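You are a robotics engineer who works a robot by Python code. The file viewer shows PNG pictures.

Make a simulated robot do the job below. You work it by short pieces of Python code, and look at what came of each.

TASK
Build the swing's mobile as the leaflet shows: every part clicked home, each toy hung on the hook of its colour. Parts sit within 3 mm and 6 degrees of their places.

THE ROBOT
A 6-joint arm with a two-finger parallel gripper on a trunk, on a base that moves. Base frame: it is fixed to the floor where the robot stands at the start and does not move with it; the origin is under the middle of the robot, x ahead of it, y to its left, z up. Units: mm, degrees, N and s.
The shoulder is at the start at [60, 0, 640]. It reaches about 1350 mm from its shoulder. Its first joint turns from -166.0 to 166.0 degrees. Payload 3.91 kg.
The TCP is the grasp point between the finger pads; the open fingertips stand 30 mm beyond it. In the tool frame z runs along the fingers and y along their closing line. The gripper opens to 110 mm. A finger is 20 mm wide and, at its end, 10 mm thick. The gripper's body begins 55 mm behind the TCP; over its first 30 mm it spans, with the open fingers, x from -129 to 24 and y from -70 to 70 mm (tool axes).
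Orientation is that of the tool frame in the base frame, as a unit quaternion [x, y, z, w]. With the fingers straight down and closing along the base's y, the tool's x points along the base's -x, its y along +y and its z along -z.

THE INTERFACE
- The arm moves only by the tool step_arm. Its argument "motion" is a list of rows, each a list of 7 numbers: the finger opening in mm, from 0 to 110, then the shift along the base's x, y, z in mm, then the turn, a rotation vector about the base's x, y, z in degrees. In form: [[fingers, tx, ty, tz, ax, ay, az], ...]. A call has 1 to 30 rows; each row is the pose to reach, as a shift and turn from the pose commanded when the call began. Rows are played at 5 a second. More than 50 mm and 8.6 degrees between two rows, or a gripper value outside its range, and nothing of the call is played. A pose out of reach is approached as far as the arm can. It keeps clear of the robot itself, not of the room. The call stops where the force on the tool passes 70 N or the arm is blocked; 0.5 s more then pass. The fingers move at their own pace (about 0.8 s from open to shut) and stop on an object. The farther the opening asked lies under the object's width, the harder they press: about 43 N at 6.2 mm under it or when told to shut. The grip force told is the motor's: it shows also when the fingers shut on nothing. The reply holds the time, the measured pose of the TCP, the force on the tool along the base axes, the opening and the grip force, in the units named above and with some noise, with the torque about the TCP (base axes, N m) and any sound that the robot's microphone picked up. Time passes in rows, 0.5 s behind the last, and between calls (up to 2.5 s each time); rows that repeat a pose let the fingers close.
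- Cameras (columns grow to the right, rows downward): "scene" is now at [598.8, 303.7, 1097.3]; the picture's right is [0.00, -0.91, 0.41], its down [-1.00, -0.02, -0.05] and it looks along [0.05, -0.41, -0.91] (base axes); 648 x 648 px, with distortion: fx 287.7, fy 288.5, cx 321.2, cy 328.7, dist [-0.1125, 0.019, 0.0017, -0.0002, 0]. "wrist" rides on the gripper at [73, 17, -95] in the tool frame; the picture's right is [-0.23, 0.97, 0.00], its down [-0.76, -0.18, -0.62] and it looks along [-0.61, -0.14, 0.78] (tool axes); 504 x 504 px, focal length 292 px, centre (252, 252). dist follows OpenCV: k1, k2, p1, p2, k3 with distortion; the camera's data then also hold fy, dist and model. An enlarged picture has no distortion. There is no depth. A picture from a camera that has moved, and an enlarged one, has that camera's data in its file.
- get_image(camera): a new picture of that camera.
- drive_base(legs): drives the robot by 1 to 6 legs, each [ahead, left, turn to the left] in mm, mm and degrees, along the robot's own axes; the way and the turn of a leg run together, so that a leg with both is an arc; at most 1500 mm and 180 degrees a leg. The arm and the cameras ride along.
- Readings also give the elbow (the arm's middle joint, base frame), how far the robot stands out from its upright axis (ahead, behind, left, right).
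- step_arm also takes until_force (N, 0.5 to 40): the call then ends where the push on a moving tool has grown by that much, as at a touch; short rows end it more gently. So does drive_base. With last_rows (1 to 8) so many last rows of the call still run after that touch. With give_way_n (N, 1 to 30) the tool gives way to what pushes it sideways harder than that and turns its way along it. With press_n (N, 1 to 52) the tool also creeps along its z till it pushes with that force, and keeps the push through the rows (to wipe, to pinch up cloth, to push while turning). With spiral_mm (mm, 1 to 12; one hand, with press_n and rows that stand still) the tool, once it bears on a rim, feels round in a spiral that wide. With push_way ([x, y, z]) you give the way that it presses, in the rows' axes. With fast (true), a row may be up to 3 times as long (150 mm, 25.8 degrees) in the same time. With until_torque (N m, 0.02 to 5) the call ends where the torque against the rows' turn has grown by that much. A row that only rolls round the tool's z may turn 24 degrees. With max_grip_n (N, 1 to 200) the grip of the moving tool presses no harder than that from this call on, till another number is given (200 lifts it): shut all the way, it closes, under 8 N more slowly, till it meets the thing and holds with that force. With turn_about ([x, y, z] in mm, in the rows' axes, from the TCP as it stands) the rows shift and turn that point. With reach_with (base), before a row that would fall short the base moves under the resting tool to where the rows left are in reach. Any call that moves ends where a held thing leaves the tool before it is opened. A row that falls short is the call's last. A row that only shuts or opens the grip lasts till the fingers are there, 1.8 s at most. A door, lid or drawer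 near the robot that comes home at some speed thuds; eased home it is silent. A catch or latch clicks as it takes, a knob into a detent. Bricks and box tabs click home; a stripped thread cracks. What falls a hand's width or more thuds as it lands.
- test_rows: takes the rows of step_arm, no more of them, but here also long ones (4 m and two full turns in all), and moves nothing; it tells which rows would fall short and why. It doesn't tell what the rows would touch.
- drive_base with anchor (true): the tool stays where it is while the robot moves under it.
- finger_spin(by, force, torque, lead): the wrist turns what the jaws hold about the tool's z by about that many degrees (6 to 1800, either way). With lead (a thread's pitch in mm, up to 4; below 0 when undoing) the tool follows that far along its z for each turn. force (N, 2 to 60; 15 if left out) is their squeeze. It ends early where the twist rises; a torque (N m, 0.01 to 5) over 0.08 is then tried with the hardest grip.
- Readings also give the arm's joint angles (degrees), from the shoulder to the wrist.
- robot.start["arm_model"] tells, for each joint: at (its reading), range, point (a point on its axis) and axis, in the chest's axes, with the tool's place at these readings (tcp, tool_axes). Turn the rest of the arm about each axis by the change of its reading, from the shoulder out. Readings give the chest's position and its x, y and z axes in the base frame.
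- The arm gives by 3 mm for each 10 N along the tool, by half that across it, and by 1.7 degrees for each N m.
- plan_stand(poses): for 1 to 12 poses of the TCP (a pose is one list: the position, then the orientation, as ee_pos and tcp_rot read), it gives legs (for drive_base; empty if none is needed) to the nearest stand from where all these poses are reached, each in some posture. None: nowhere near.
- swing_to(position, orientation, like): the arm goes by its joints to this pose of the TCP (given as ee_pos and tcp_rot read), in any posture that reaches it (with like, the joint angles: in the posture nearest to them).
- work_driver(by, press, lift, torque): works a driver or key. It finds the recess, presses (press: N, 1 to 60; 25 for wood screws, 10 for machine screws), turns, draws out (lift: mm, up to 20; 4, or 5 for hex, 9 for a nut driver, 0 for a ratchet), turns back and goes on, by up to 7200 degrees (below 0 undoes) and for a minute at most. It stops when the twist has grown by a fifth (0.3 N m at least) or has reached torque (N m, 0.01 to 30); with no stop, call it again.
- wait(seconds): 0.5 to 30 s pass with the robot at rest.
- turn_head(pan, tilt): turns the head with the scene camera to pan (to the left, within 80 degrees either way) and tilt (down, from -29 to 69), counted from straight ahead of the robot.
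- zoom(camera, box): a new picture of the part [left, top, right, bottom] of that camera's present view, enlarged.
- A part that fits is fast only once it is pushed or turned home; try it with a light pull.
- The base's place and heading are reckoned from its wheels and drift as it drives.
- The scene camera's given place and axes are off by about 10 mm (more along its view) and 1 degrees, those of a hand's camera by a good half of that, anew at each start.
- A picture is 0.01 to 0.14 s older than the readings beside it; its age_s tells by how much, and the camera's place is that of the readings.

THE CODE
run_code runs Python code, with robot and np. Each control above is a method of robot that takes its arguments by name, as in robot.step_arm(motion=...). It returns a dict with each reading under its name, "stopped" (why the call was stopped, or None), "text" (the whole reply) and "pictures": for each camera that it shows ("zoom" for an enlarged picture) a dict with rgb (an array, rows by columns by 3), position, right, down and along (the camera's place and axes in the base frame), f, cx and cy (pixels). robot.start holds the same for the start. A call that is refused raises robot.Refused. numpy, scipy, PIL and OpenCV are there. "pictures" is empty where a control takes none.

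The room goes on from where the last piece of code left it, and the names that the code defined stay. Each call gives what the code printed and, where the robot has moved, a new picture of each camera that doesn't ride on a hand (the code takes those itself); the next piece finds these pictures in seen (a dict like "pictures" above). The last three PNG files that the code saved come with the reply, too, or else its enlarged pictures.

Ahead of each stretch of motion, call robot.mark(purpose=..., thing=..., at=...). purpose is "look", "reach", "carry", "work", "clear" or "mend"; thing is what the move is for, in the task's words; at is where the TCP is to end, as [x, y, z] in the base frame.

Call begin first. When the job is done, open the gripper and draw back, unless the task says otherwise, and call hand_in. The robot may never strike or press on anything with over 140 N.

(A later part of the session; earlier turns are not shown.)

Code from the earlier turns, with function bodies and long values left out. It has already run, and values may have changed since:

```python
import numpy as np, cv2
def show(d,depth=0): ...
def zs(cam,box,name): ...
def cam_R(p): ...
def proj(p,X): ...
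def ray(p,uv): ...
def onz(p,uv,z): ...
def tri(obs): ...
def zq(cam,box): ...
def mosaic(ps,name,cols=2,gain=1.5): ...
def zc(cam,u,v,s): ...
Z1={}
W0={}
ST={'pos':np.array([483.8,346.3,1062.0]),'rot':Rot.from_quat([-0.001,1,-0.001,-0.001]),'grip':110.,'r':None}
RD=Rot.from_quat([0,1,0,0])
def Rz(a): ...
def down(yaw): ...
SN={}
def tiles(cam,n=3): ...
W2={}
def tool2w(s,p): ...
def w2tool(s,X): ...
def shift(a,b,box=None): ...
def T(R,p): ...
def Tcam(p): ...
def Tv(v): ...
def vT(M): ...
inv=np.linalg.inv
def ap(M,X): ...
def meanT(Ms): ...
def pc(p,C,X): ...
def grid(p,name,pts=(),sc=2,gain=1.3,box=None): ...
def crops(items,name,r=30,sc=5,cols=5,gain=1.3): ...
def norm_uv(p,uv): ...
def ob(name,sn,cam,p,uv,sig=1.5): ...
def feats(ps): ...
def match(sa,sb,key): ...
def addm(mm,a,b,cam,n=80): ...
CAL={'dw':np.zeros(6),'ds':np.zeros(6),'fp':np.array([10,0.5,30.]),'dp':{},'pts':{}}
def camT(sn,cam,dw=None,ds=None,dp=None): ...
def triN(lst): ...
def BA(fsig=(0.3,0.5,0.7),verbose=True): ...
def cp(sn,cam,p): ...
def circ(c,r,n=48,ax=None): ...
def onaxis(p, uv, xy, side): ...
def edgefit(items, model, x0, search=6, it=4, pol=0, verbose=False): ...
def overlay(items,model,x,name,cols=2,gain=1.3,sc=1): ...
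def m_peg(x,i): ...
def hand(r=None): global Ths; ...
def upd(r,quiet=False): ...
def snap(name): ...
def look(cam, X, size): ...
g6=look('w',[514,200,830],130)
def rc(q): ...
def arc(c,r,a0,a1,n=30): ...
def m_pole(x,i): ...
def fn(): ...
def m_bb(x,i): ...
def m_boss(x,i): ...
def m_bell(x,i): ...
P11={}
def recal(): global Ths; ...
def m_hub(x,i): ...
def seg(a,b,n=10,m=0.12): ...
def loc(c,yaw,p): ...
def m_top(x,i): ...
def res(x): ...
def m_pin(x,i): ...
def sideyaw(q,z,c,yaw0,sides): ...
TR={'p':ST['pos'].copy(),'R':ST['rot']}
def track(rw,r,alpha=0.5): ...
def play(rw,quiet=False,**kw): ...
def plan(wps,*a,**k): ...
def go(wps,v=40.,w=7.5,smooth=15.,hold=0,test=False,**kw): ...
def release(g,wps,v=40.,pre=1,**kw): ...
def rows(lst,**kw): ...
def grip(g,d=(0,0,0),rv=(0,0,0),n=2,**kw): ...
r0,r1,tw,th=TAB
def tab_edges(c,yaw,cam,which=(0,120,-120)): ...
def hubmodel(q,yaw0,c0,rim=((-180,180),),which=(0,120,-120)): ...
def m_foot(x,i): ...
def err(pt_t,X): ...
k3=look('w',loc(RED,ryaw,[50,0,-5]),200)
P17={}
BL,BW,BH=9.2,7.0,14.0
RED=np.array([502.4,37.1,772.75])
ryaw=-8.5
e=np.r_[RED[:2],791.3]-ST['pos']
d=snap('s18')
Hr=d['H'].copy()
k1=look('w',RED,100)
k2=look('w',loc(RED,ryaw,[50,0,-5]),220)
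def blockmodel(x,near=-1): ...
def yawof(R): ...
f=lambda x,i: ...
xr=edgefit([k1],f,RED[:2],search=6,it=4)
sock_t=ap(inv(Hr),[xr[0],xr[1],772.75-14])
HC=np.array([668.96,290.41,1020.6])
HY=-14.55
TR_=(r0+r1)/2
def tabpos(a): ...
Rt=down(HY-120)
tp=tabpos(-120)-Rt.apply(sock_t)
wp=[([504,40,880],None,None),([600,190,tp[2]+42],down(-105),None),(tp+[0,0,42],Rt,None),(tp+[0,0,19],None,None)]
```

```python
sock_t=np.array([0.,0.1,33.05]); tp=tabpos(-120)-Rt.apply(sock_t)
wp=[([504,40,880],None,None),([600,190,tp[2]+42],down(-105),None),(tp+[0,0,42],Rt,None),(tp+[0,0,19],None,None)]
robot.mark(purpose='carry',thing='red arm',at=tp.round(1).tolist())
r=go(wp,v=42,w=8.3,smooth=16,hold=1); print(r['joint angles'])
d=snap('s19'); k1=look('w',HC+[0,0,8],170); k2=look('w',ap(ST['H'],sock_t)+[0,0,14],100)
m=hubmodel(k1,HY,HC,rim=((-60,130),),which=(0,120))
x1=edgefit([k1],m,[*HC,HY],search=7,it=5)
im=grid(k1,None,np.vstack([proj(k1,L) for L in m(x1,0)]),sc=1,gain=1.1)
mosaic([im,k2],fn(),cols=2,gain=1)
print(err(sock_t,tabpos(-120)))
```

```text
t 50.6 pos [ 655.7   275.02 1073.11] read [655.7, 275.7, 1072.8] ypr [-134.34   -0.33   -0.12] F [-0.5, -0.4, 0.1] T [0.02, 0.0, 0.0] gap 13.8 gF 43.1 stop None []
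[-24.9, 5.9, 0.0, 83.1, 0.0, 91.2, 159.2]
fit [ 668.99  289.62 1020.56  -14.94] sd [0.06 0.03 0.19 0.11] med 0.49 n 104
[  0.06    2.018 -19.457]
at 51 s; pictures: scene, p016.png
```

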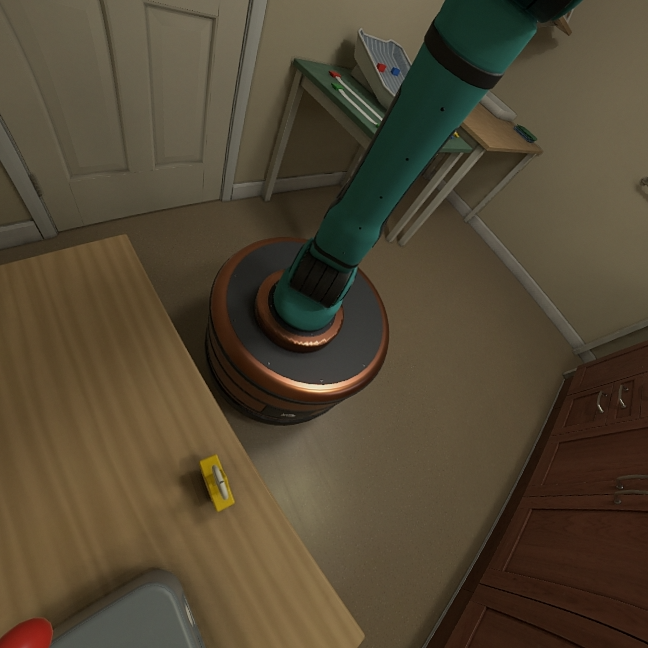

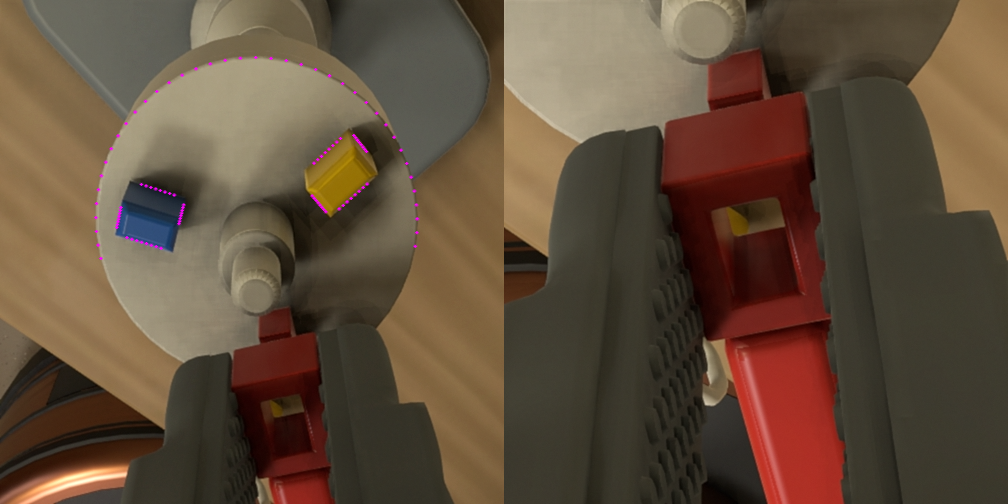

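```python
def insert(pt_t,target,gap,depth,dyaw=0,f=7,step=2.0):
    # target: where the held point sits when home; gap: height over it at which the tips meet
    e=err(pt_t,target); print('e',e)
    dz=e[2]+gap+2.2
    if dz<-0.5:
        rows([(e[0]*k,e[1]*k,dz*j,0,0,dyaw*k) for k,j in ((0.6,0.35),(1,0.75),(1,1))])
        e=err(pt_t,target); print('e',e)
    r=rows([(e[0],e[1],-0.7),(e[0],e[1],-2)]+[(e[0],e[1],-z) for z in np.arange(2+step,-e[2]+depth,step)],until_force=f)
    print('e',err(pt_t,target)); return r
tgt=loc([x1[0],x1[1],1020.6],-14.75-120,[TR_,0,0])
r=insert(sock_t,tgt,11.7,5,dyaw=-0.4)
```

```text
e [  0.042   1.27  -19.457]
t 51.5 pos [ 655.63  277.4  1067.05] read [655.2, 279.0, 1066.1] ypr [-134.85   -0.42   -0.12] F [0.4, -0.2, -0.1] T [-0.02, 0.01, 0.0] gap 13.8 gF 43.4 stop None []
e [  0.149  -1.064 -13.398]
t 54.2 pos [ 655.87  276.53 1053.4 ] read [655.7, 277.6, 1053.4] ypr [-134.83   -0.02    0.14] F [0.3, -1.0, 1.2] T [0.02, -0.04, 0.02] gap 13.8 gF 43.2 stop stopped in row 10: the force on the tool changed by as much as was asked; the commanded pose now lies on the row's line, as far along as the tool got ['heard: snap', "stopped in row 10: the force on the tool changed by as much as was asked; the commanded pose now lies on the row's line, as far along as the tool got"]
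e [-0.362 -0.26   0.248]
at 54 s; pictures: scene
```

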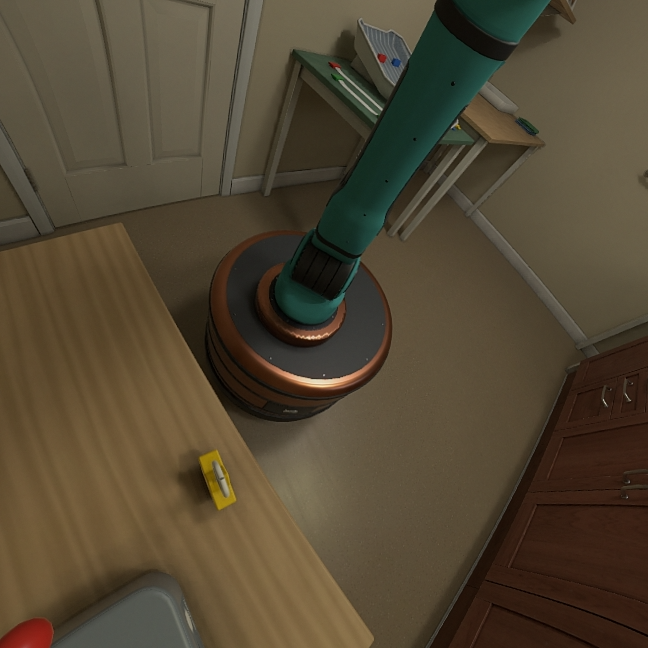

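```python
robot.mark(purpose='work',thing='red arm',at=ST['pos'].round(1).tolist())
z0=ST['pos'][2]
r=rows([(0,0,1.2),(0,0,2.4),(0,0,2.4),(0,0,2.4)]); print('rose',ST['pos'][2]-z0)
q=rc(P11['bhole'])
C=np.array([onz(q,uv,772.75) for uv in [(305,253),(502,279),(466,395),(261,372)]]); BLU=C.mean(0); v=CAL['pts']['blueball']-BLU; byaw=np.degrees(np.arctan2(v[1],v[0])); print(BLU,byaw,Rz(byaw).inv().apply(C-BLU).round(2),v)
q=rc(P11['yel'])
C=np.array([onz(q,(u,v-648),772.75) for u,v in [(337,724),(396,740),(392,795),(331,779)]]); YEL=C.mean(0); v=CAL['pts']['yelball']-YEL; yyaw=np.degrees(np.arctan2(v[1],v[0])); print(YEL,yyaw,Rz(yyaw).inv().apply(C-YEL).round(2),v)
q=cp('s11','s',SN['s11']['scene'])
for uv in [(359,175),(221,118),(322,640),(343,400),(135,230)]: print(uv,onz(q,uv,758.8))
q=cp('s11','w',SN['s11']['wrist']); Hi=inv(SN['s11']['H'])
for uv in [(45,320),(0,392),(504,250),(504,330)]:
    o,rr=ray(q,uv); o=ap(Hi,o); rr=Hi[:3,:3]@rr; print(uv,o+rr*(-55-o[2])/rr[2],o+rr*(24-o[0])/rr[0])
```

```text
t 55.0 pos [ 656.23  276.53 1053.48] read [656.1, 277.6, 1053.4] ypr [-134.82   -0.13   -0.06] F [-1.5, -2.4, -6.6] T [-0.01, -0.16, 0.02] gap 13.8 gF 43.4 stop None ['mean force: [0.28, -3.04, -5.87]', 'heard: pop']
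rose 0.07898152745428888
[733.63  -73.483 772.75 ] 91.89213034653332 [[ 9.06 -6.9   0.  ]
 [-8.97 -7.04  0.  ]
 [-8.97  6.95  0.  ]
 [ 8.87  6.98  0.  ]] [ -3.951 119.587  -6.304]
[ 872.363 -180.773  772.75 ] 175.6978198878301 [[ -8.18  -7.32   0.  ]
 [-10.49   6.86   0.  ]
 [  8.29   7.29   0.  ]
 [ 10.39  -6.83   0.  ]] [-119.02     8.954   -5.215]
(359, 175) [ 989.032 -242.795  758.8  ]
(221, 118) [1007.932  -73.939  758.8  ]
(322, 640) [ 585.895 -193.646  758.8  ]
(343, 400) [ 712.66  -209.056  758.8  ]
(135, 230) [817.006 -49.504 758.8  ]
(45, 320) [ 23.101 -54.449 -55.   ] [ 24.    -53.221 -55.901]
(0, 392) [ -8.596 -96.204 -55.   ] [ 24.    -52.269 -74.962]
(504, 250) [ 21.48  58.99 -55.  ] [ 24.     56.754 -57.448]
(504, 330) [-10.269  67.994 -55.   ] [ 24.     45.494 -75.564]
at 55 s; pictures: scene
```

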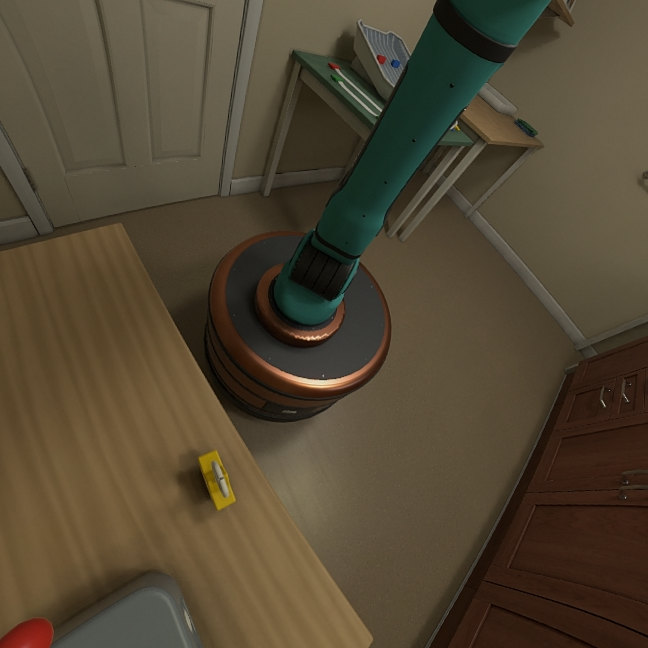

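```python
r=robot.wait(seconds=0.5); upd(r)
d=snap('s20'); k1=look('w',HC+[0,0,8],170); k2=look('w',ap(ST['H'],sock_t)+[0,0,14],100); k3=look('w',[669,290,835],90)
m=hubmodel(k1,HY,HC,rim=((-60,130),),which=(0,120))
x2=edgefit([k1],m,[*HC,HY],search=7,it=5)
mosaic([k1,k2,k3],fn(),cols=3,gain=1.2)
```

```text
t 55.5 pos [ 656.25  276.8  1056.28] read [655.1, 277.8, 1054.5] ypr [-134.83   -0.2    -0.29] F [-1.3, -1.7, 0.0] T [-0.02, -0.02, 0.03] gap 13.8 gF 42.7 stop None ['mean force: [-0.57, -1.08, 0.07]']
fit [ 669.32  289.88 1020.77  -14.86] sd [0.05 0.02 0.12 0.1 ] med 0.46 n 104
at 56 s; pictures: scene, p017.png
```

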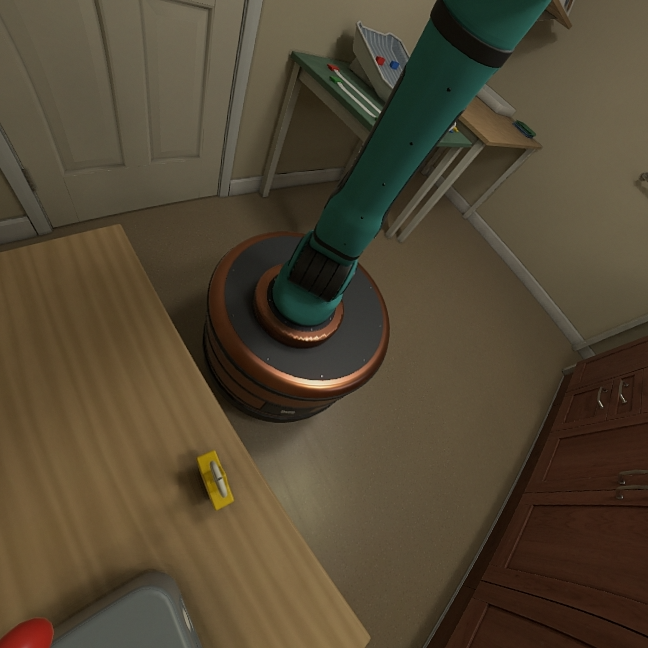

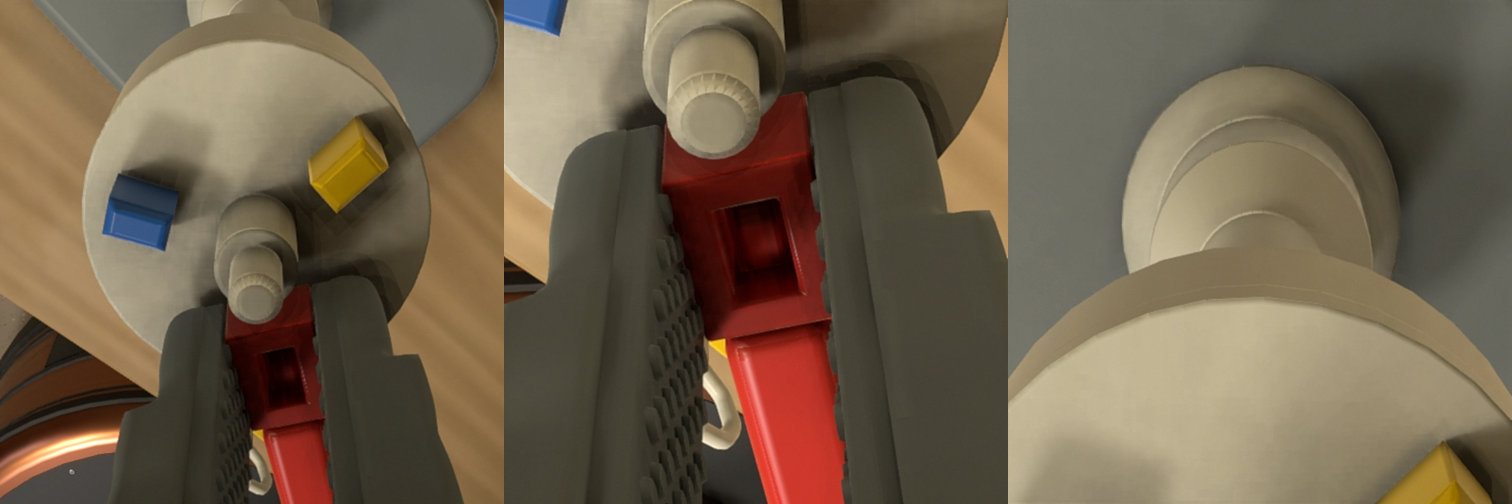

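```python
robot.mark(purpose='mend',thing='red arm',at=[655.9,276.4,1053.4])
r=rows([(-0.3,-0.3,4),(-0.3,-0.3,8.5),(-0.3,-0.3,10.5)])
tgt=np.array([655.75,276.3,1020.6]); e=err(sock_t,tgt); print(e)
r=rows([(e[0],e[1],-0.7),(e[0],e[1],-2)]+[(e[0],e[1],-z) for z in np.arange(4,-e[2]+9,2.)],until_force=18)
print(err(sock_t,tgt))
```

```text
t 56.5 pos [ 655.25  276.03 1066.01] read [654.4, 276.2, 1066.6] ypr [-134.84   -0.18   -0.32] F [0.3, -0.1, 0.0] T [0.01, -0.01, 0.0] gap 13.8 gF 42.9 stop None []
[  0.637   0.286 -12.364]
t 58.9 pos [ 655.66  275.93 1053.35] read [654.6, 276.9, 1053.4] ypr [-134.83    0.18   -0.06] F [0.9, -0.2, 17.5] T [-0.03, -0.14, 0.02] gap 13.8 gF 43.0 stop None ['heard: snap']
[-0.029  0.348  0.302]
at 59 s; pictures: scene
```

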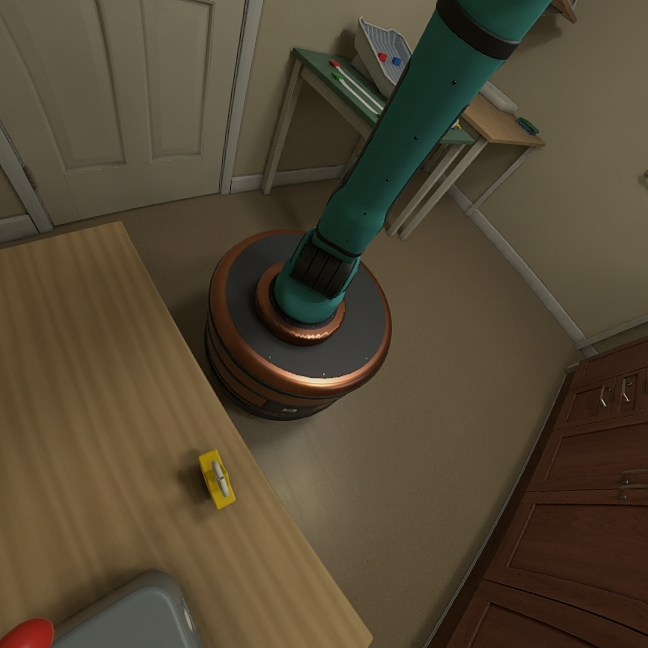

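```python
def meanF(r): return np.array(r.get('mean force',r['ft_force']),float)
def pull(first,want=2.2):
    z0=ST['pos'][2]
    r=rows([(0,0,first*0.6),(0,0,first),(0,0,first),(0,0,first)])
    for i in range(2):
        F=meanF(r)[2]
        if F<-want+0.6 or ST['pos'][2]-z0>1.2: break
        dz=min((F+want+0.3)*0.33,2.0); r=rows([(0,0,dz)]*3)
    print('pull',meanF(r),'rose',ST['pos'][2]-z0); return r
robot.mark(purpose='work',thing='red arm',at=ST['pos'].round(1).tolist())
r=pull(7.3)
```

```text
t 59.8 pos [ 656.01  276.44 1053.5 ] read [654.9, 277.4, 1053.5] ypr [-134.84   -0.05   -0.06] F [-0.3, -2.0, 2.3] T [-0.03, -0.17, 0.04] gap 13.8 gF 42.9 stop None ['mean force: [0.24, -1.53, 2.56]']
t 60.5 pos [ 655.98  276.22 1053.46] read [654.9, 277.2, 1053.5] ypr [-134.82   -0.02   -0.1 ] F [0.3, 0.6, -4.1] T [-0.02, -0.16, 0.0] gap 13.8 gF 42.6 stop None ['mean force: [0.74, -0.08, -3.07]']
pull [ 0.74 -0.08 -3.07] rose 0.11184166215684854
at 61 s; pictures: scene
```

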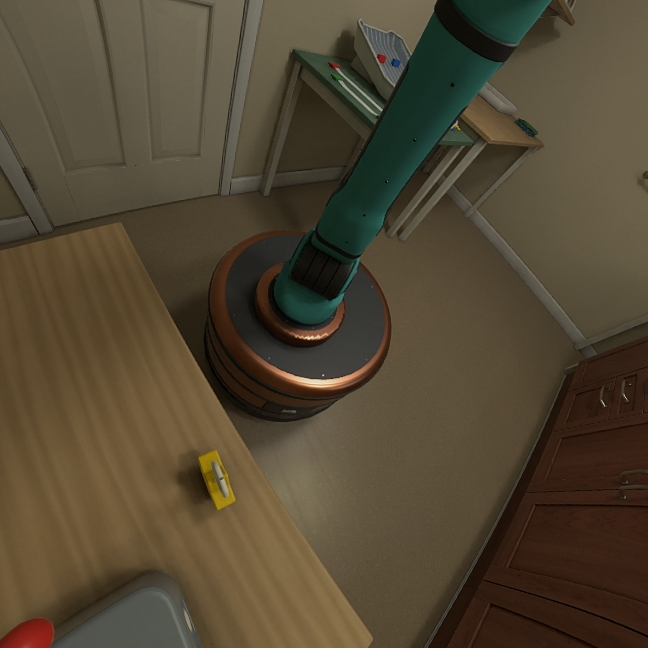

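```python
def letgo(g,up,dz=-1.0,v=30,g2=None):
    p=ST['pos'].copy(); ST['grip']=g; TR['p']=p.copy(); TR['R']=ST['rot']
    rw,_=plan([(p+[0,0,up],None,g2 or g)],v); rw=np.vstack([[[g,0,0,dz,0,0,0]]*2,rw]); rw[2:,3]+=dz
    return play(rw)
robot.mark(purpose='clear',thing='red arm',at=[656,276,1098])
r=letgo(26,45,g2=34)
d=snap('s21'); k1=look('w',HC+[0,0,8],170); k2=look('s',loc(HC,HY-120,[130,0,8]),200)
robot.mark(purpose='reach',thing='blue arm',at=[BLU[0],BLU[1],791.5])
wp=[([690,170,1092],down(-120),None),([BLU[0],BLU[1],905],down(byaw-180),34),([BLU[0],BLU[1],835],None,34)]
r=go(wp,v=45,smooth=22,hold=1)
d=snap('s22'); k3=look('w',BLU,84);k4=look('w',loc(BLU,byaw,[55,0,-5]),260)
mosaic([k1,k3,k4],fn(),cols=3,gain=1.2)
```

```text
t 62.4 pos [ 656.08  277.82 1099.4 ] read [654.6, 278.4, 1099.8] ypr [-134.83   -0.23   -0.06] F [-0.7, -0.3, 0.3] T [-0.02, 0.03, 0.0] gap 33.7 gF 0.1 stop None []
t 66.4 pos [733.61 -73.58 834.05] read [733.0, -73.9, 833.9] ypr [-88.27   0.02   0.04] F [0.0, -0.4, -0.3] T [0.03, 0.01, 0.0] gap 33.7 gF 0.0 stop None []
at 66 s; pictures: scene, p018.png
```

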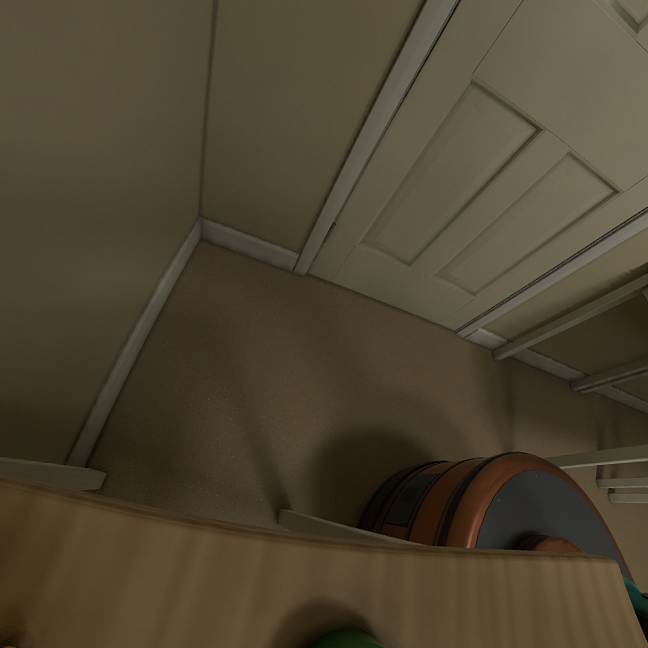

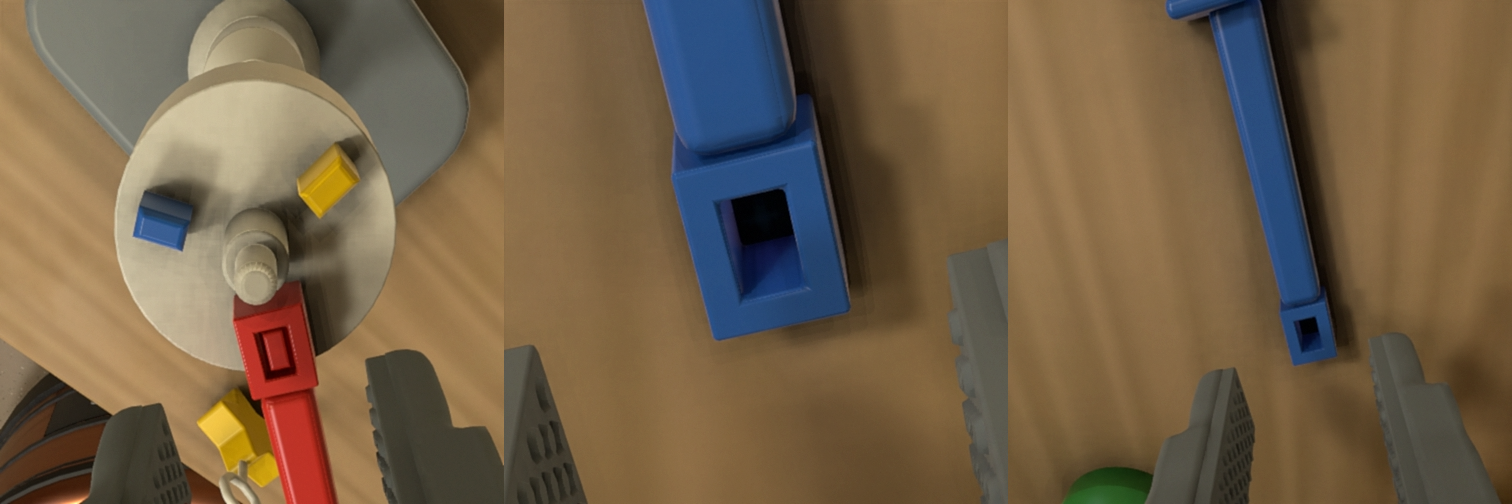

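```python
C=np.array([onz(k3,uv,772.75) for uv in [(168,172),(311,152),(345,313),(211,340)]]); c=C.mean(0); print(c,Rz(byaw).inv().apply(C-c).round(2))
m=hubmodel(k1,HY,HC,rim=((-60,160),),which=(0,120)); edgefit([k1],m,[*HC,HY],search=7,it=5)
P22={'cap':look('w',[641,-136,770],130),'yel':look('w',[790,-175,766],200),'full':SN['s22']['wrist']}
BLU=c.copy()
r=go([([BLU[0],BLU[1],791.5],down(byaw-180),28)],v=22,hold=1)
e=np.r_[BLU[:2],791.3]-ST['pos']; print(e)
r=grip(0,np.clip(e,-2,2)*0.7)
d=snap('s23'); k1=look('w',BLU,100)
sock_t=ap(inv(d['H']),BLU-[0,0,14]); print(sock_t)
mosaic([k1,P22['full']],fn(),cols=2,gain=1.2)
```

```text
[734.447 -73.102 772.75 ] [[ 9.52  6.99  0.  ]
 [ 8.32 -6.97  0.  ]
 [-9.01 -7.06  0.  ]
 [-8.83  7.05  0.  ]]
fit [ 668.88  289.76 1019.84  -14.65] sd [0.03 0.02 0.11 0.06] med 0.28 n 104
t 68.1 pos [733.66 -72.51 793.28] read [733.3, -72.4, 793.2] ypr [-88.26   0.09  -0.09] F [-0.7, -0.3, -0.3] T [0.0, -0.03, -0.04] gap 27.8 gF 0.0 stop None []
[ 0.79  -0.596 -1.979]
t 68.7 pos [734.26 -72.68 793.03] read [734.6, -72.8, 792.6] ypr [-88.21   0.3   -0.15] F [-0.4, -0.4, 1.7] T [0.01, 0.01, 0.01] gap 13.3 gF 42.9 stop None []
[-0.604  0.261 34.273]
at 69 s; pictures: scene, p019.png
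```

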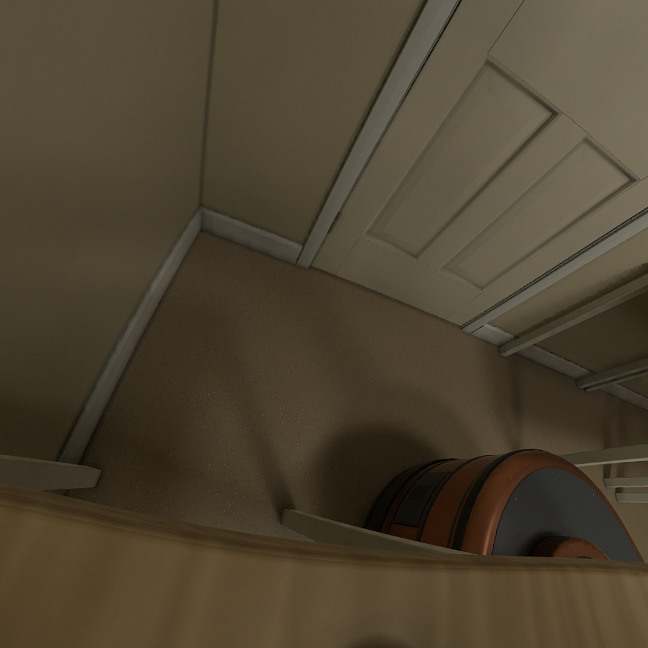

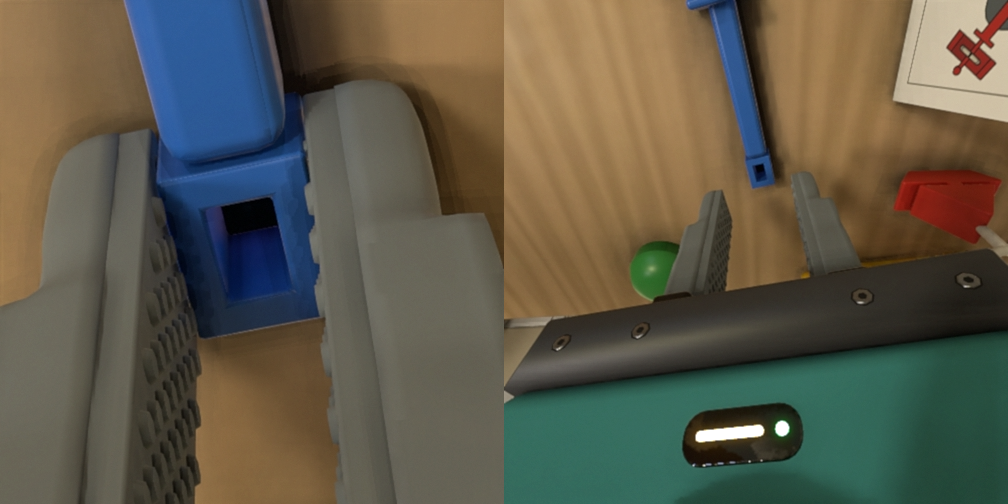

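```python
Hi=inv(d['H'])
print(np.array([ap(Hi,onz(k1,uv,772.75)) for uv in [(199,338),(319,316),(157,181),(202,208),(273,196),(290,291),(226,300)]]).round(2))
sock_t=np.array([-0.5,0.1,34.27]); Hb=d['H'].copy(); ref_in=k1
HY=-14.7
Rt=down(HY+120-180); tp=tabpos(120)-Rt.apply(sock_t); print(tp)
wp=[([733,-70,860],None,None),([705,70,tp[2]+42],Rt,None),(tp+[0,0,42],Rt,None),(tp+[0,0,19],None,None)]
robot.mark(purpose='carry',thing='blue arm',at=tp.round(1).tolist())
r=go(wp,v=42,smooth=16,hold=1)
d=snap('s24'); k1=look('w',HC+[0,0,8],170); k2=look('w',[669,290,835],100)
mosaic([k1,k2],fn(),cols=2,gain=1.2)
print(err(sock_t,tabpos(120)))
```

```text
[[-9.18 -7.19 20.25]
 [-9.29  5.26 20.21]
 [ 9.04 -6.93 20.34]
 [ 5.3  -3.44 20.31]
 [ 5.04  3.46 20.29]
 [-5.73  2.98 20.24]
 [-5.34 -3.49 20.26]]
[ 663.724  309.171 1054.87 ]
t 73.2 pos [ 665.49  308.32 1074.1 ] read [665.1, 308.0, 1074.3] ypr [-74.6   -0.31   0.15] F [-0.3, -0.1, -1.3] T [0.03, -0.02, 0.01] gap 13.3 gF 42.9 stop None []
[ -1.904   1.012 -19.234]
at 73 s; pictures: scene, p020.png
```

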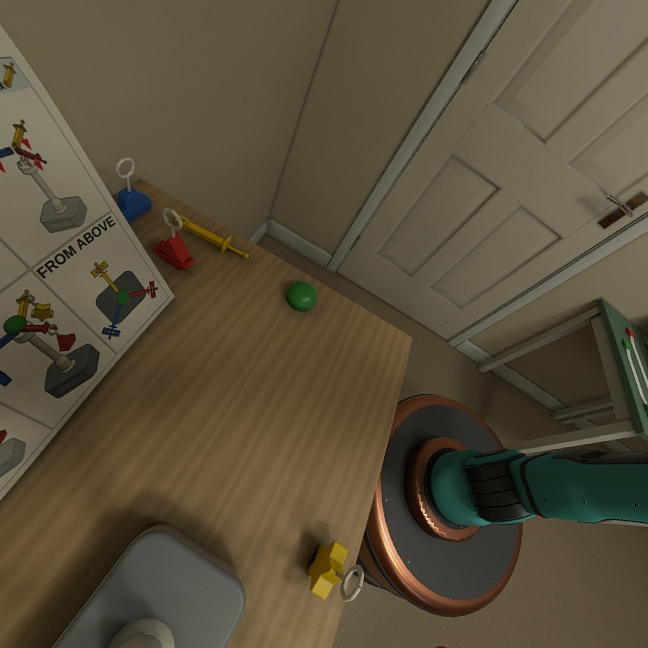

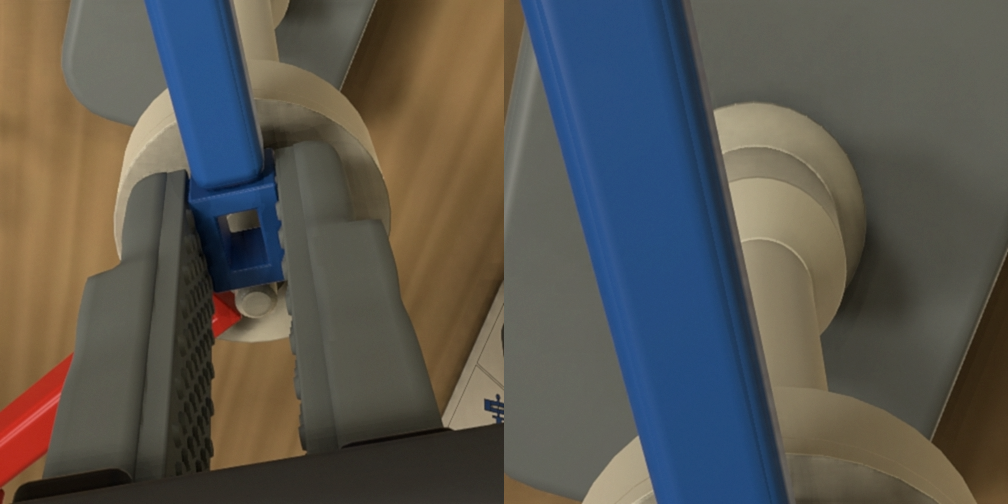

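```python
sock_t=np.array([-0.15,0.0,34.27])
m=lambda x,i:[arc(x,28.89,140,195),arc(x,28.89,15,95),arc(x,28.89,-88,-62,12)]
x1=edgefit([k1],m,HC,search=6,it=5)
x1b=edgefit([k1],lambda x,i:m([*x,1020.5],i),HC[:2],search=6,it=5)
tgt=loc([x1b[0],x1b[1],1020.6],HY+120,[TR_,0,0])
assert np.linalg.norm(x1b-HC[:2])<1.5
r=insert(sock_t,tgt,11.7,7,dyaw=-0.1,f=13)
```

```text
fit [ 669.12  290.18 1020.41] sd [0.04 0.09 0.16] med 0.48 n 70
fit [669.12 290.21] sd [0.02 0.03] med 0.29 n 70
e [ -1.557   0.5   -19.232]
t 74.1 pos [ 663.74  309.08 1069.21] read [663.6, 309.6, 1069.2] ypr [-74.59  -0.34   0.12] F [-0.4, 1.3, -0.1] T [-0.01, 0.01, 0.01] gap 13.3 gF 42.8 stop None []
e [  0.208  -0.245 -14.345]
t 77.0 pos [ 664.02  308.8  1054.54] read [663.3, 308.8, 1055.8] ypr [-74.6    0.12   0.07] F [-0.4, 0.4, 1.6] T [0.08, 0.02, -0.01] gap 13.3 gF 42.6 stop stopped in row 11: the force on the tool changed by as much as was asked; the commanded pose now lies on the row's line, as far along as the tool got ['heard: snap', "stopped in row 11: the force on the tool changed by as much as was asked; the commanded pose now lies on the row's line, as far along as the tool got"]
e [ 0.024 -0.219  0.331]
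at 77 s; pictures: scene
```

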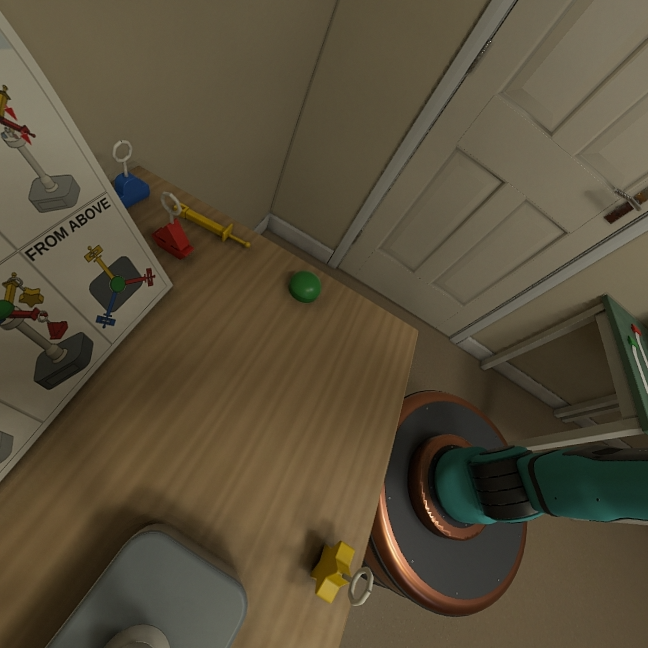

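```python
robot.mark(purpose='work',thing='blue arm',at=ST['pos'].round(1).tolist())
r=pull(1.2)
d=snap('s25')
P25={'boat':look('s',[845,-110,810],108),'btoy':look('s',[951,-166,810],108),'star':look('s',[514,200,810],108),'cap':look('s',[641,-136,770],108)}
mosaic([P25['boat'],P25['star'],P17['boat'],P17['btoy']],fn(),cols=2,gain=1.5)
```

```text
t 77.8 pos [ 663.79  308.88 1054.58] read [663.1, 308.9, 1055.8] ypr [-74.6    0.09   0.13] F [2.0, -1.6, -0.2] T [0.04, 0.0, -0.03] gap 13.3 gF 42.4 stop None ['mean force: [2.71, -1.17, -0.82]']
t 78.5 pos [ 664.05  309.03 1054.54] read [663.4, 309.0, 1055.8] ypr [-74.62   0.05   0.03] F [1.3, -2.0, -3.8] T [0.05, 0.02, -0.01] gap 13.3 gF 43.1 stop None ['mean force: [0.87, -3.43, -3.11]']
pull [ 0.87 -3.43 -3.11] rose -0.0012467575268146902
at 79 s; pictures: scene, p021.png
```

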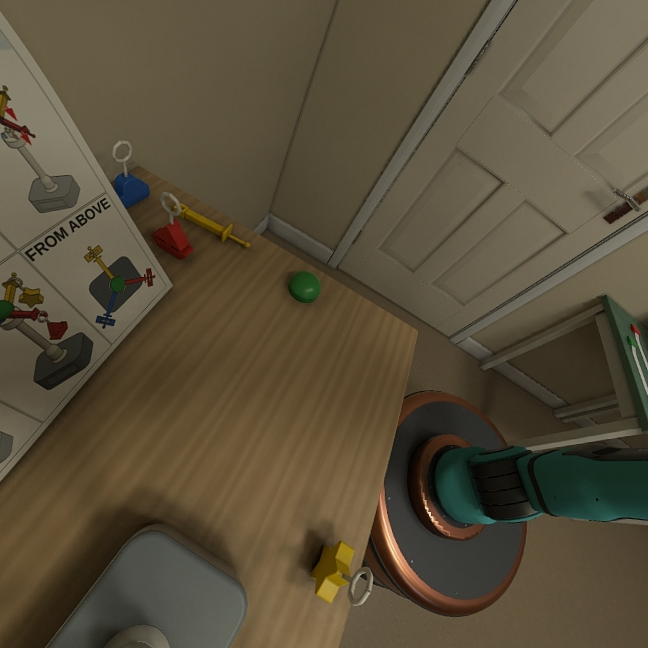

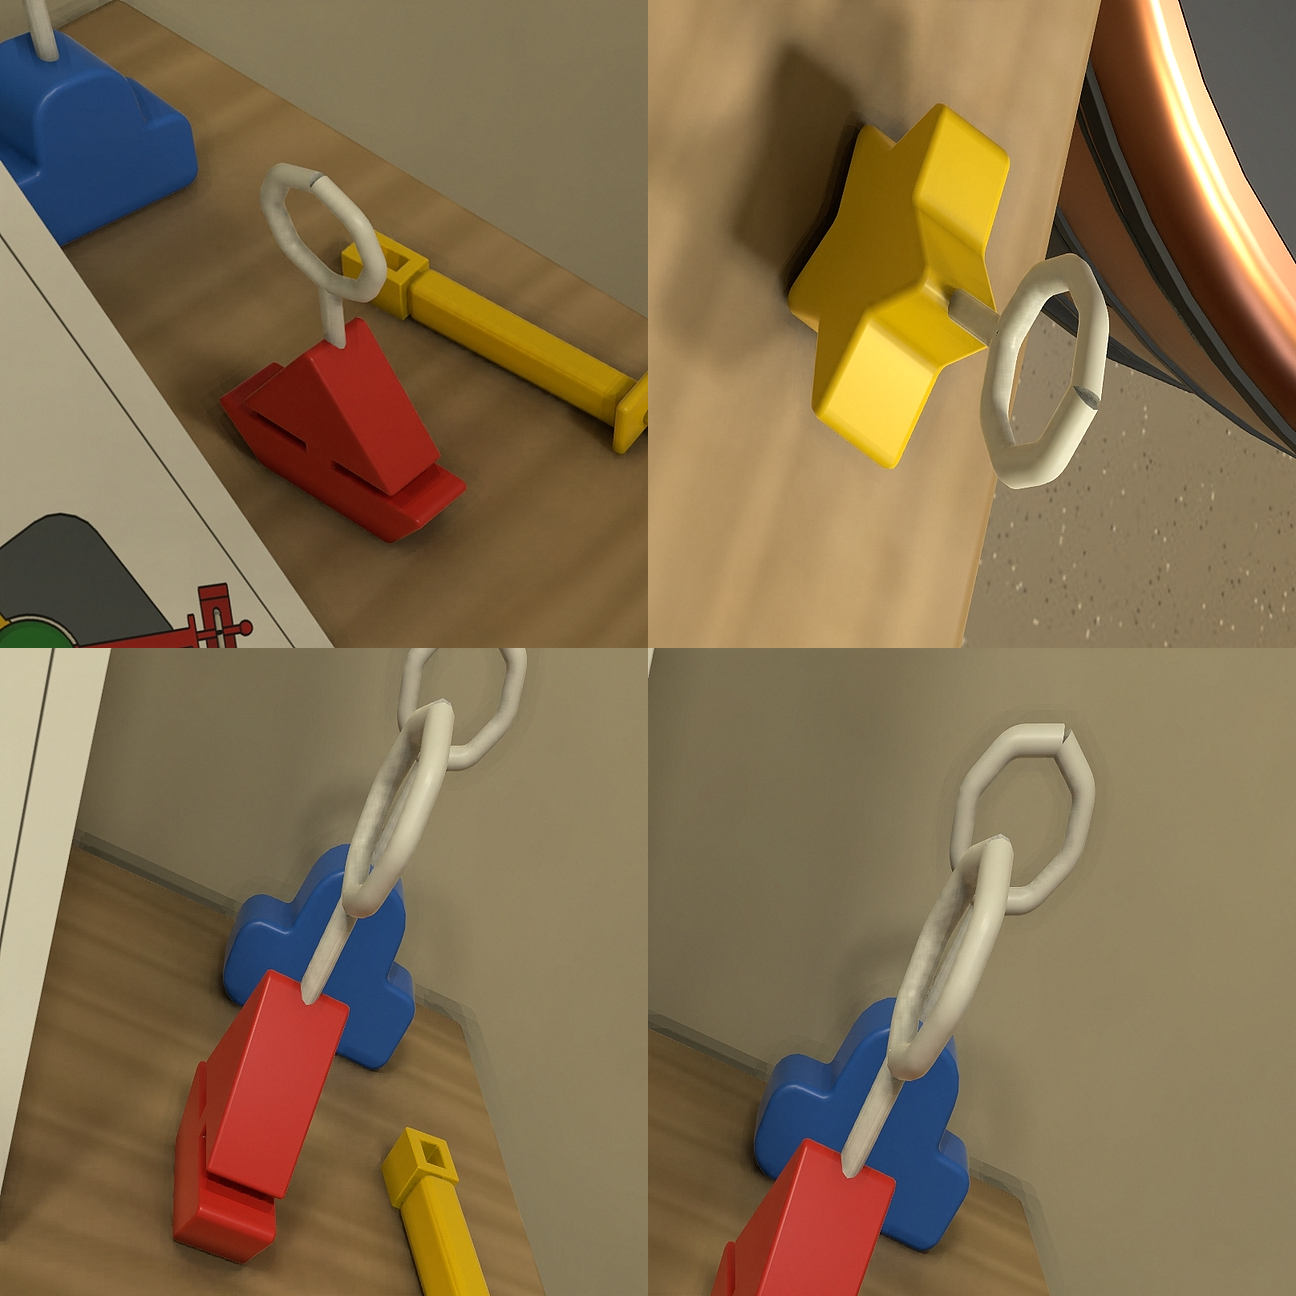

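```python
def ringpts(c,yaw,R,n=8):
    t=np.arange(n+1)*2*np.pi/n
    return np.array(c)+Rz(yaw).apply(np.stack([0*t,R*np.sin(t),R*np.cos(t)],1))   # yaw: the ring's normal
def ringmodel(cam,V,t,inner=True,segs=range(8)):
    L=[];c=V[:8].mean(0)
    for i in segs:
        A,B=V[i],V[i+1]; mid=(A+B)/2; n=np.cross(B-A,mid-cam); n/=np.linalg.norm(n)
        v=(mid-cam)/np.linalg.norm(mid-cam); o=mid-c; o=o-v*np.dot(o,v)
        if np.dot(n,o)<0: n=-n
        L.append(seg(A+n*t,B+n*t,6,.25))
        if inner: L.append(seg(A-n*t,B-n*t,5,.3))
    return L
def fitring(its,x0,inner,search=9,free=True):
    def m(x,i):
        R,t=(x[4],x[5]) if free else RING
        return ringmodel(np.array(its[i]['position']),ringpts(x[:3],x[3],R),t,inner[i])
    x=edgefit(its,m,x0,search=search,it=6); return x,m
its=[cp('s1','w',W0['star']),cp('s2','w',W2['star']),rc(g6),cp('s1','s',Z1['star']),P25['star']]
xs,m=fitring(its,[514,199.5,843.5,-5,15,2.3],[1,1,1,0,1],search=12)
ims=[grid(p,None,np.vstack([proj(p,L) for L in m(xs,i)]),sc=1,gain=1.2) for i,p in enumerate(its)]
RING=xs[4:6]
its=[cp('s1','s',Z1['yel']),rc(P11['boat']),rc(P17['boat']),P25['boat']]
xbo,m=fitring(its,[847,-110,xs[2],70],[1,0,0,1],search=14,free=False)
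ims+=[grid(p,None,np.vstack([proj(p,L) for L in m(xbo,i)]),sc=1,gain=1.2) for i,p in enumerate(its)][1:]
its=[cp('s1','s',Z1['yel']),rc(P11['btoy']),rc(P17['btoy']),P25['btoy']]
xcl,m=fitring(its,[947.3,-161.5,xs[2],-5],[1,1,1,1],search=14,free=False)
ims+=[grid(p,None,np.vstack([proj(p,L) for L in m(xcl,i)]),sc=1,gain=1.2) for i,p in enumerate(its)][1:]
mosaic([cv2.resize(i,(400,400),interpolation=cv2.INTER_AREA) for i in ims],fn(),cols=4,gain=1)
```

```text
fit [514.03 199.61 843.53 -16.83  14.08   2.28] sd [0.02 0.04 0.05 0.15 0.04 0.02] med 0.8 n 380
fit [ 846.47 -108.9   842.46   79.31] sd [0.08 0.05 0.07 0.22] med 0.92 n 254
fit [ 950.12 -161.    843.08  -14.46] sd [0.14 0.11 0.09 0.74] med 1.05 n 328
at 79 s; pictures: p022.png
```

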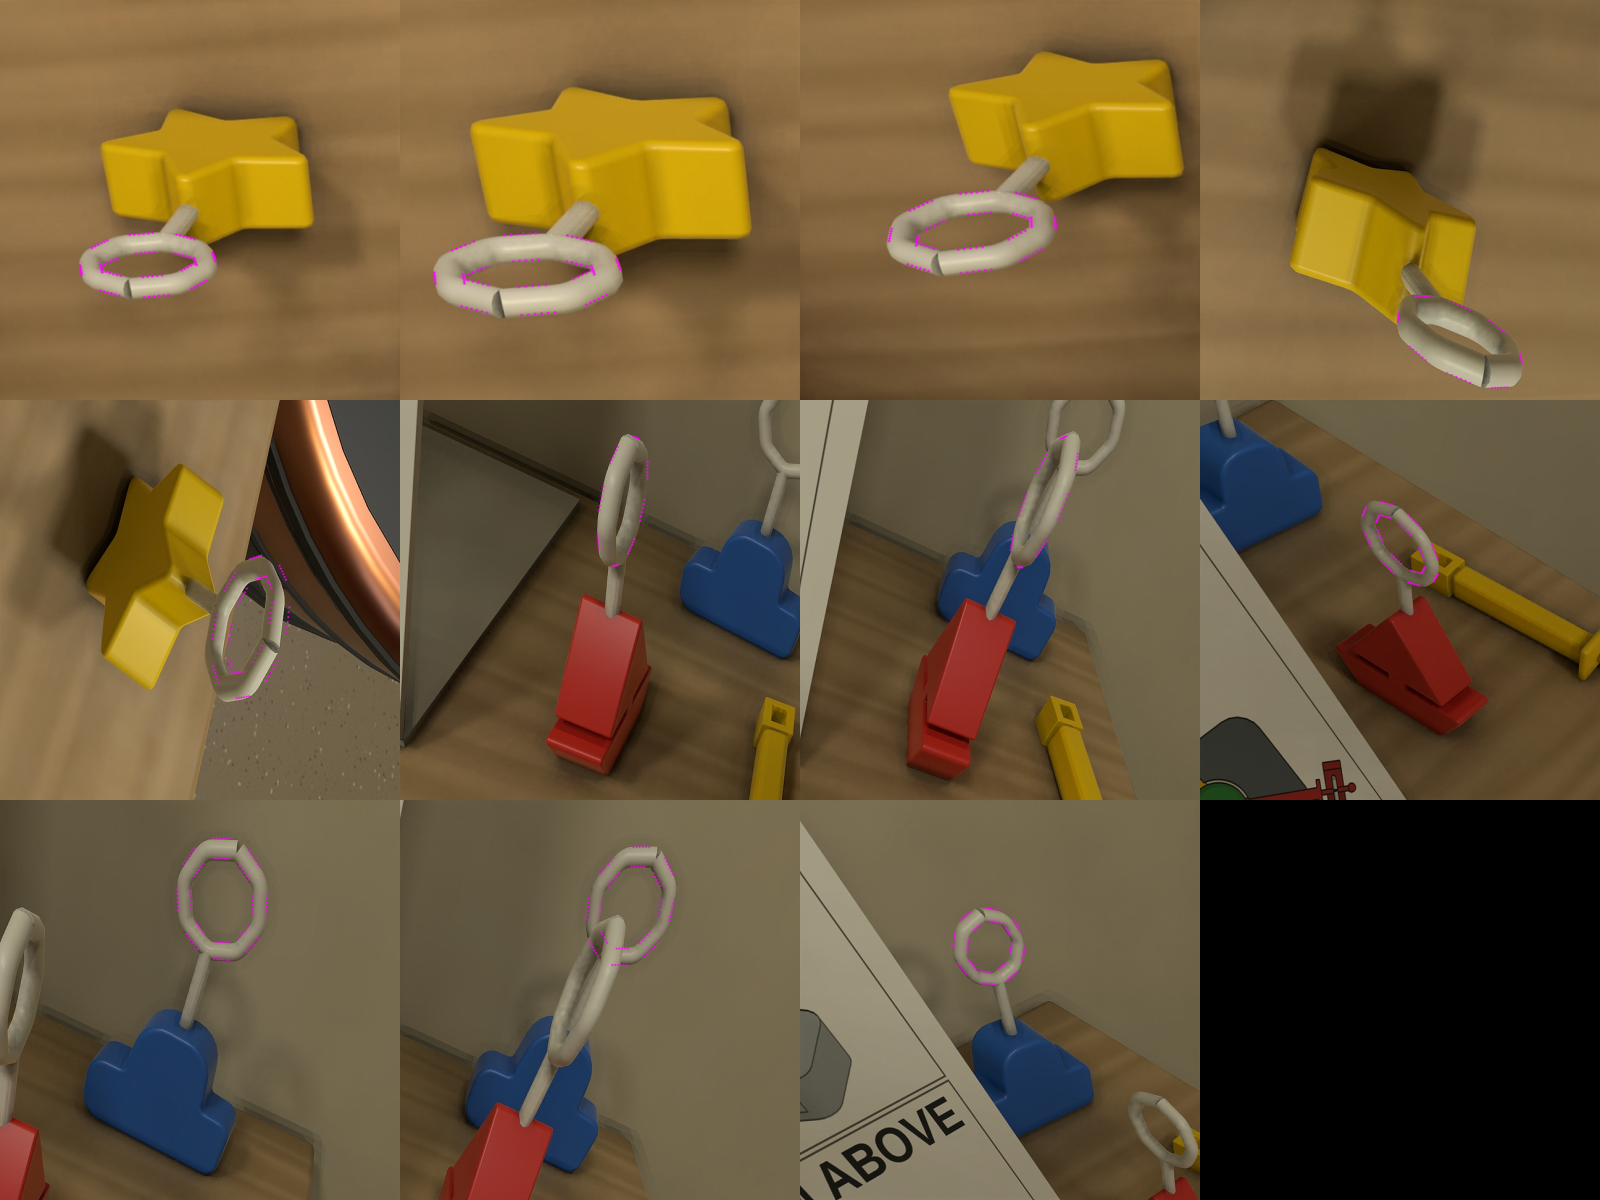

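```python
for n in ('s19','s20','s21','s22','s24'): print(n,SN[n]['pos'],round(yawof(SN[n]['rot']),1),SN[n]['r']['stands out'],camT(n,'w')[:3,3])
robot.mark(purpose='clear',thing='blue arm',at=[664,309,1099])
r=letgo(26,45,g2=34)
d=snap('s26'); k1=look('w',HC+[0,0,8],170); k2=look('w',loc(HC,HY+120,[110,0,8]),260)
wp=[([740,100,1075],down(-120),None),([860,-178,935],down(-182.5),34),([872.4,-182,862],None,34)]
rw=go(wp,v=45,w=8.3,smooth=22,hold=1,test=True)
print(robot.test_rows(motion=[list(map(float,x)) for x in rw]+[[30,rw[-1][1],rw[-1][2],rw[-1][3]-72,*rw[-1][4:]]])['text'])
mosaic([k1,k2],fn(),cols=2,gain=1.2)
```

```text
s19 [ 655.698  275.025 1073.107] -134.3 [746.0, 305.0, 338.0, 305.0] [ 716.782  317.945 1177.537]
s20 [ 656.252  276.8   1056.284] -134.8 [747.0, 305.0, 338.0, 305.0] [ 717.745  318.812 1160.844]
s21 [ 656.083  277.821 1099.402] -134.8 [746.0, 305.0, 340.0, 305.0] [ 717.324  320.18  1203.969]
s22 [733.613 -73.576 834.05 ] -88.3 [790.0, 305.0, 305.0, 305.0] [744.806  -0.453 938.963]
s24 [ 665.493  308.315 1074.101] -74.6 [730.0, 305.0, 410.0, 305.0] [ 658.733  382.541 1178.618]
t 81.0 pos [ 663.16  309.01 1100.01] read [662.1, 308.1, 1099.5] ypr [-74.63  -0.04  -0.11] F [-0.5, -0.3, -0.5] T [-0.05, -0.02, -0.03] gap 33.9 gF 0.0 stop None []
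18 every row is in reach
every row is in reach
at 81 s; pictures: scene, p023.png
```

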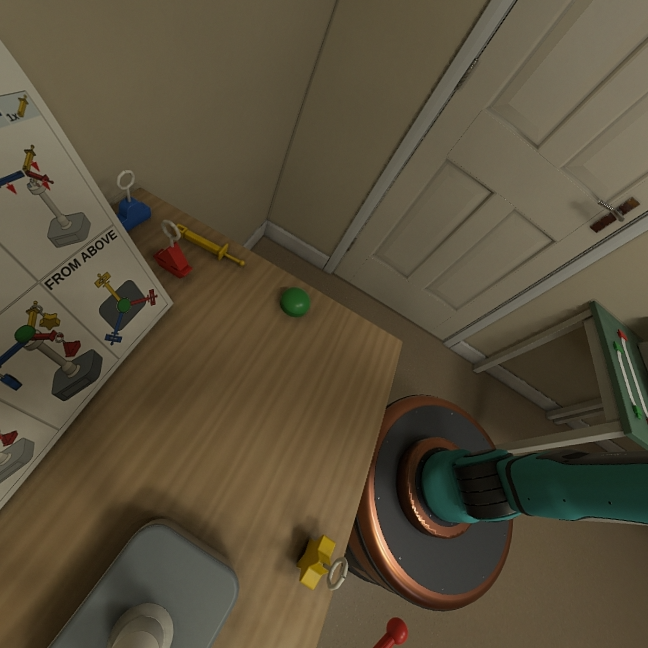

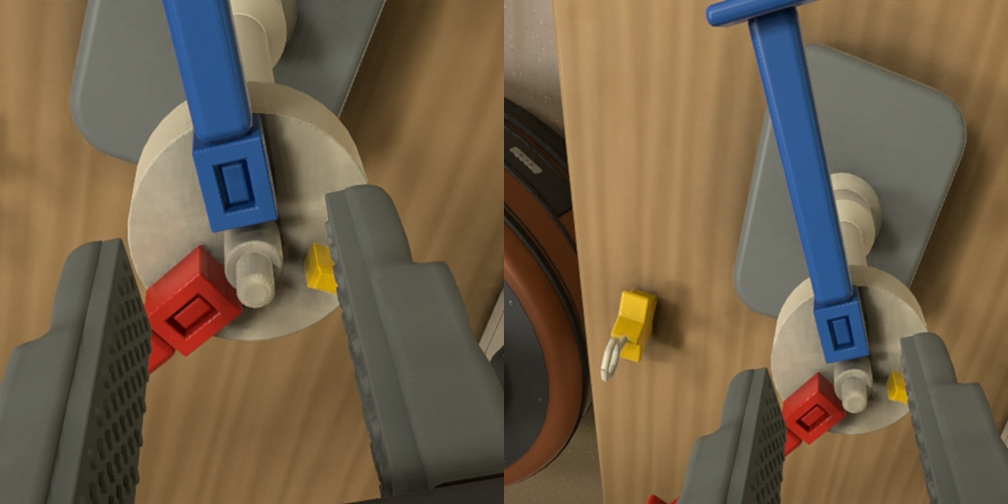

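```python
robot.mark(purpose='reach',thing='yellow arm',at=[872.4,-182,791.5])
r=go(wp,v=45,w=8.3,smooth=22,hold=1); print(r['joint angles'],r['stands out'])
d=snap('s27'); k3=look('w',YEL,84);k4=look('w',[846.5,-109,835],160);k5=look('w',[950,-161,830],260)
P27={'yel':k3,'boat':k4,'cloud':k5,'cap':look('s',[641,-136,770],140)}
mosaic([k3,k4,k5,d['wrist']],fn(),cols=2,gain=1.2)
```

```text
t 85.7 pos [ 871.19 -182.23  862.57] read [871.3, -181.6, 862.5] ypr [177.47  -0.4   -0.19] F [0.6, 0.3, -0.7] T [-0.02, 0.02, -0.04] gap 33.9 gF 0.0 stop None []
[12.7, 24.3, 0.0, 79.9, 0.1, 76.0, 169.8] [972.0, 305.0, 305.0, 305.0]
at 86 s; pictures: scene, p024.png
```

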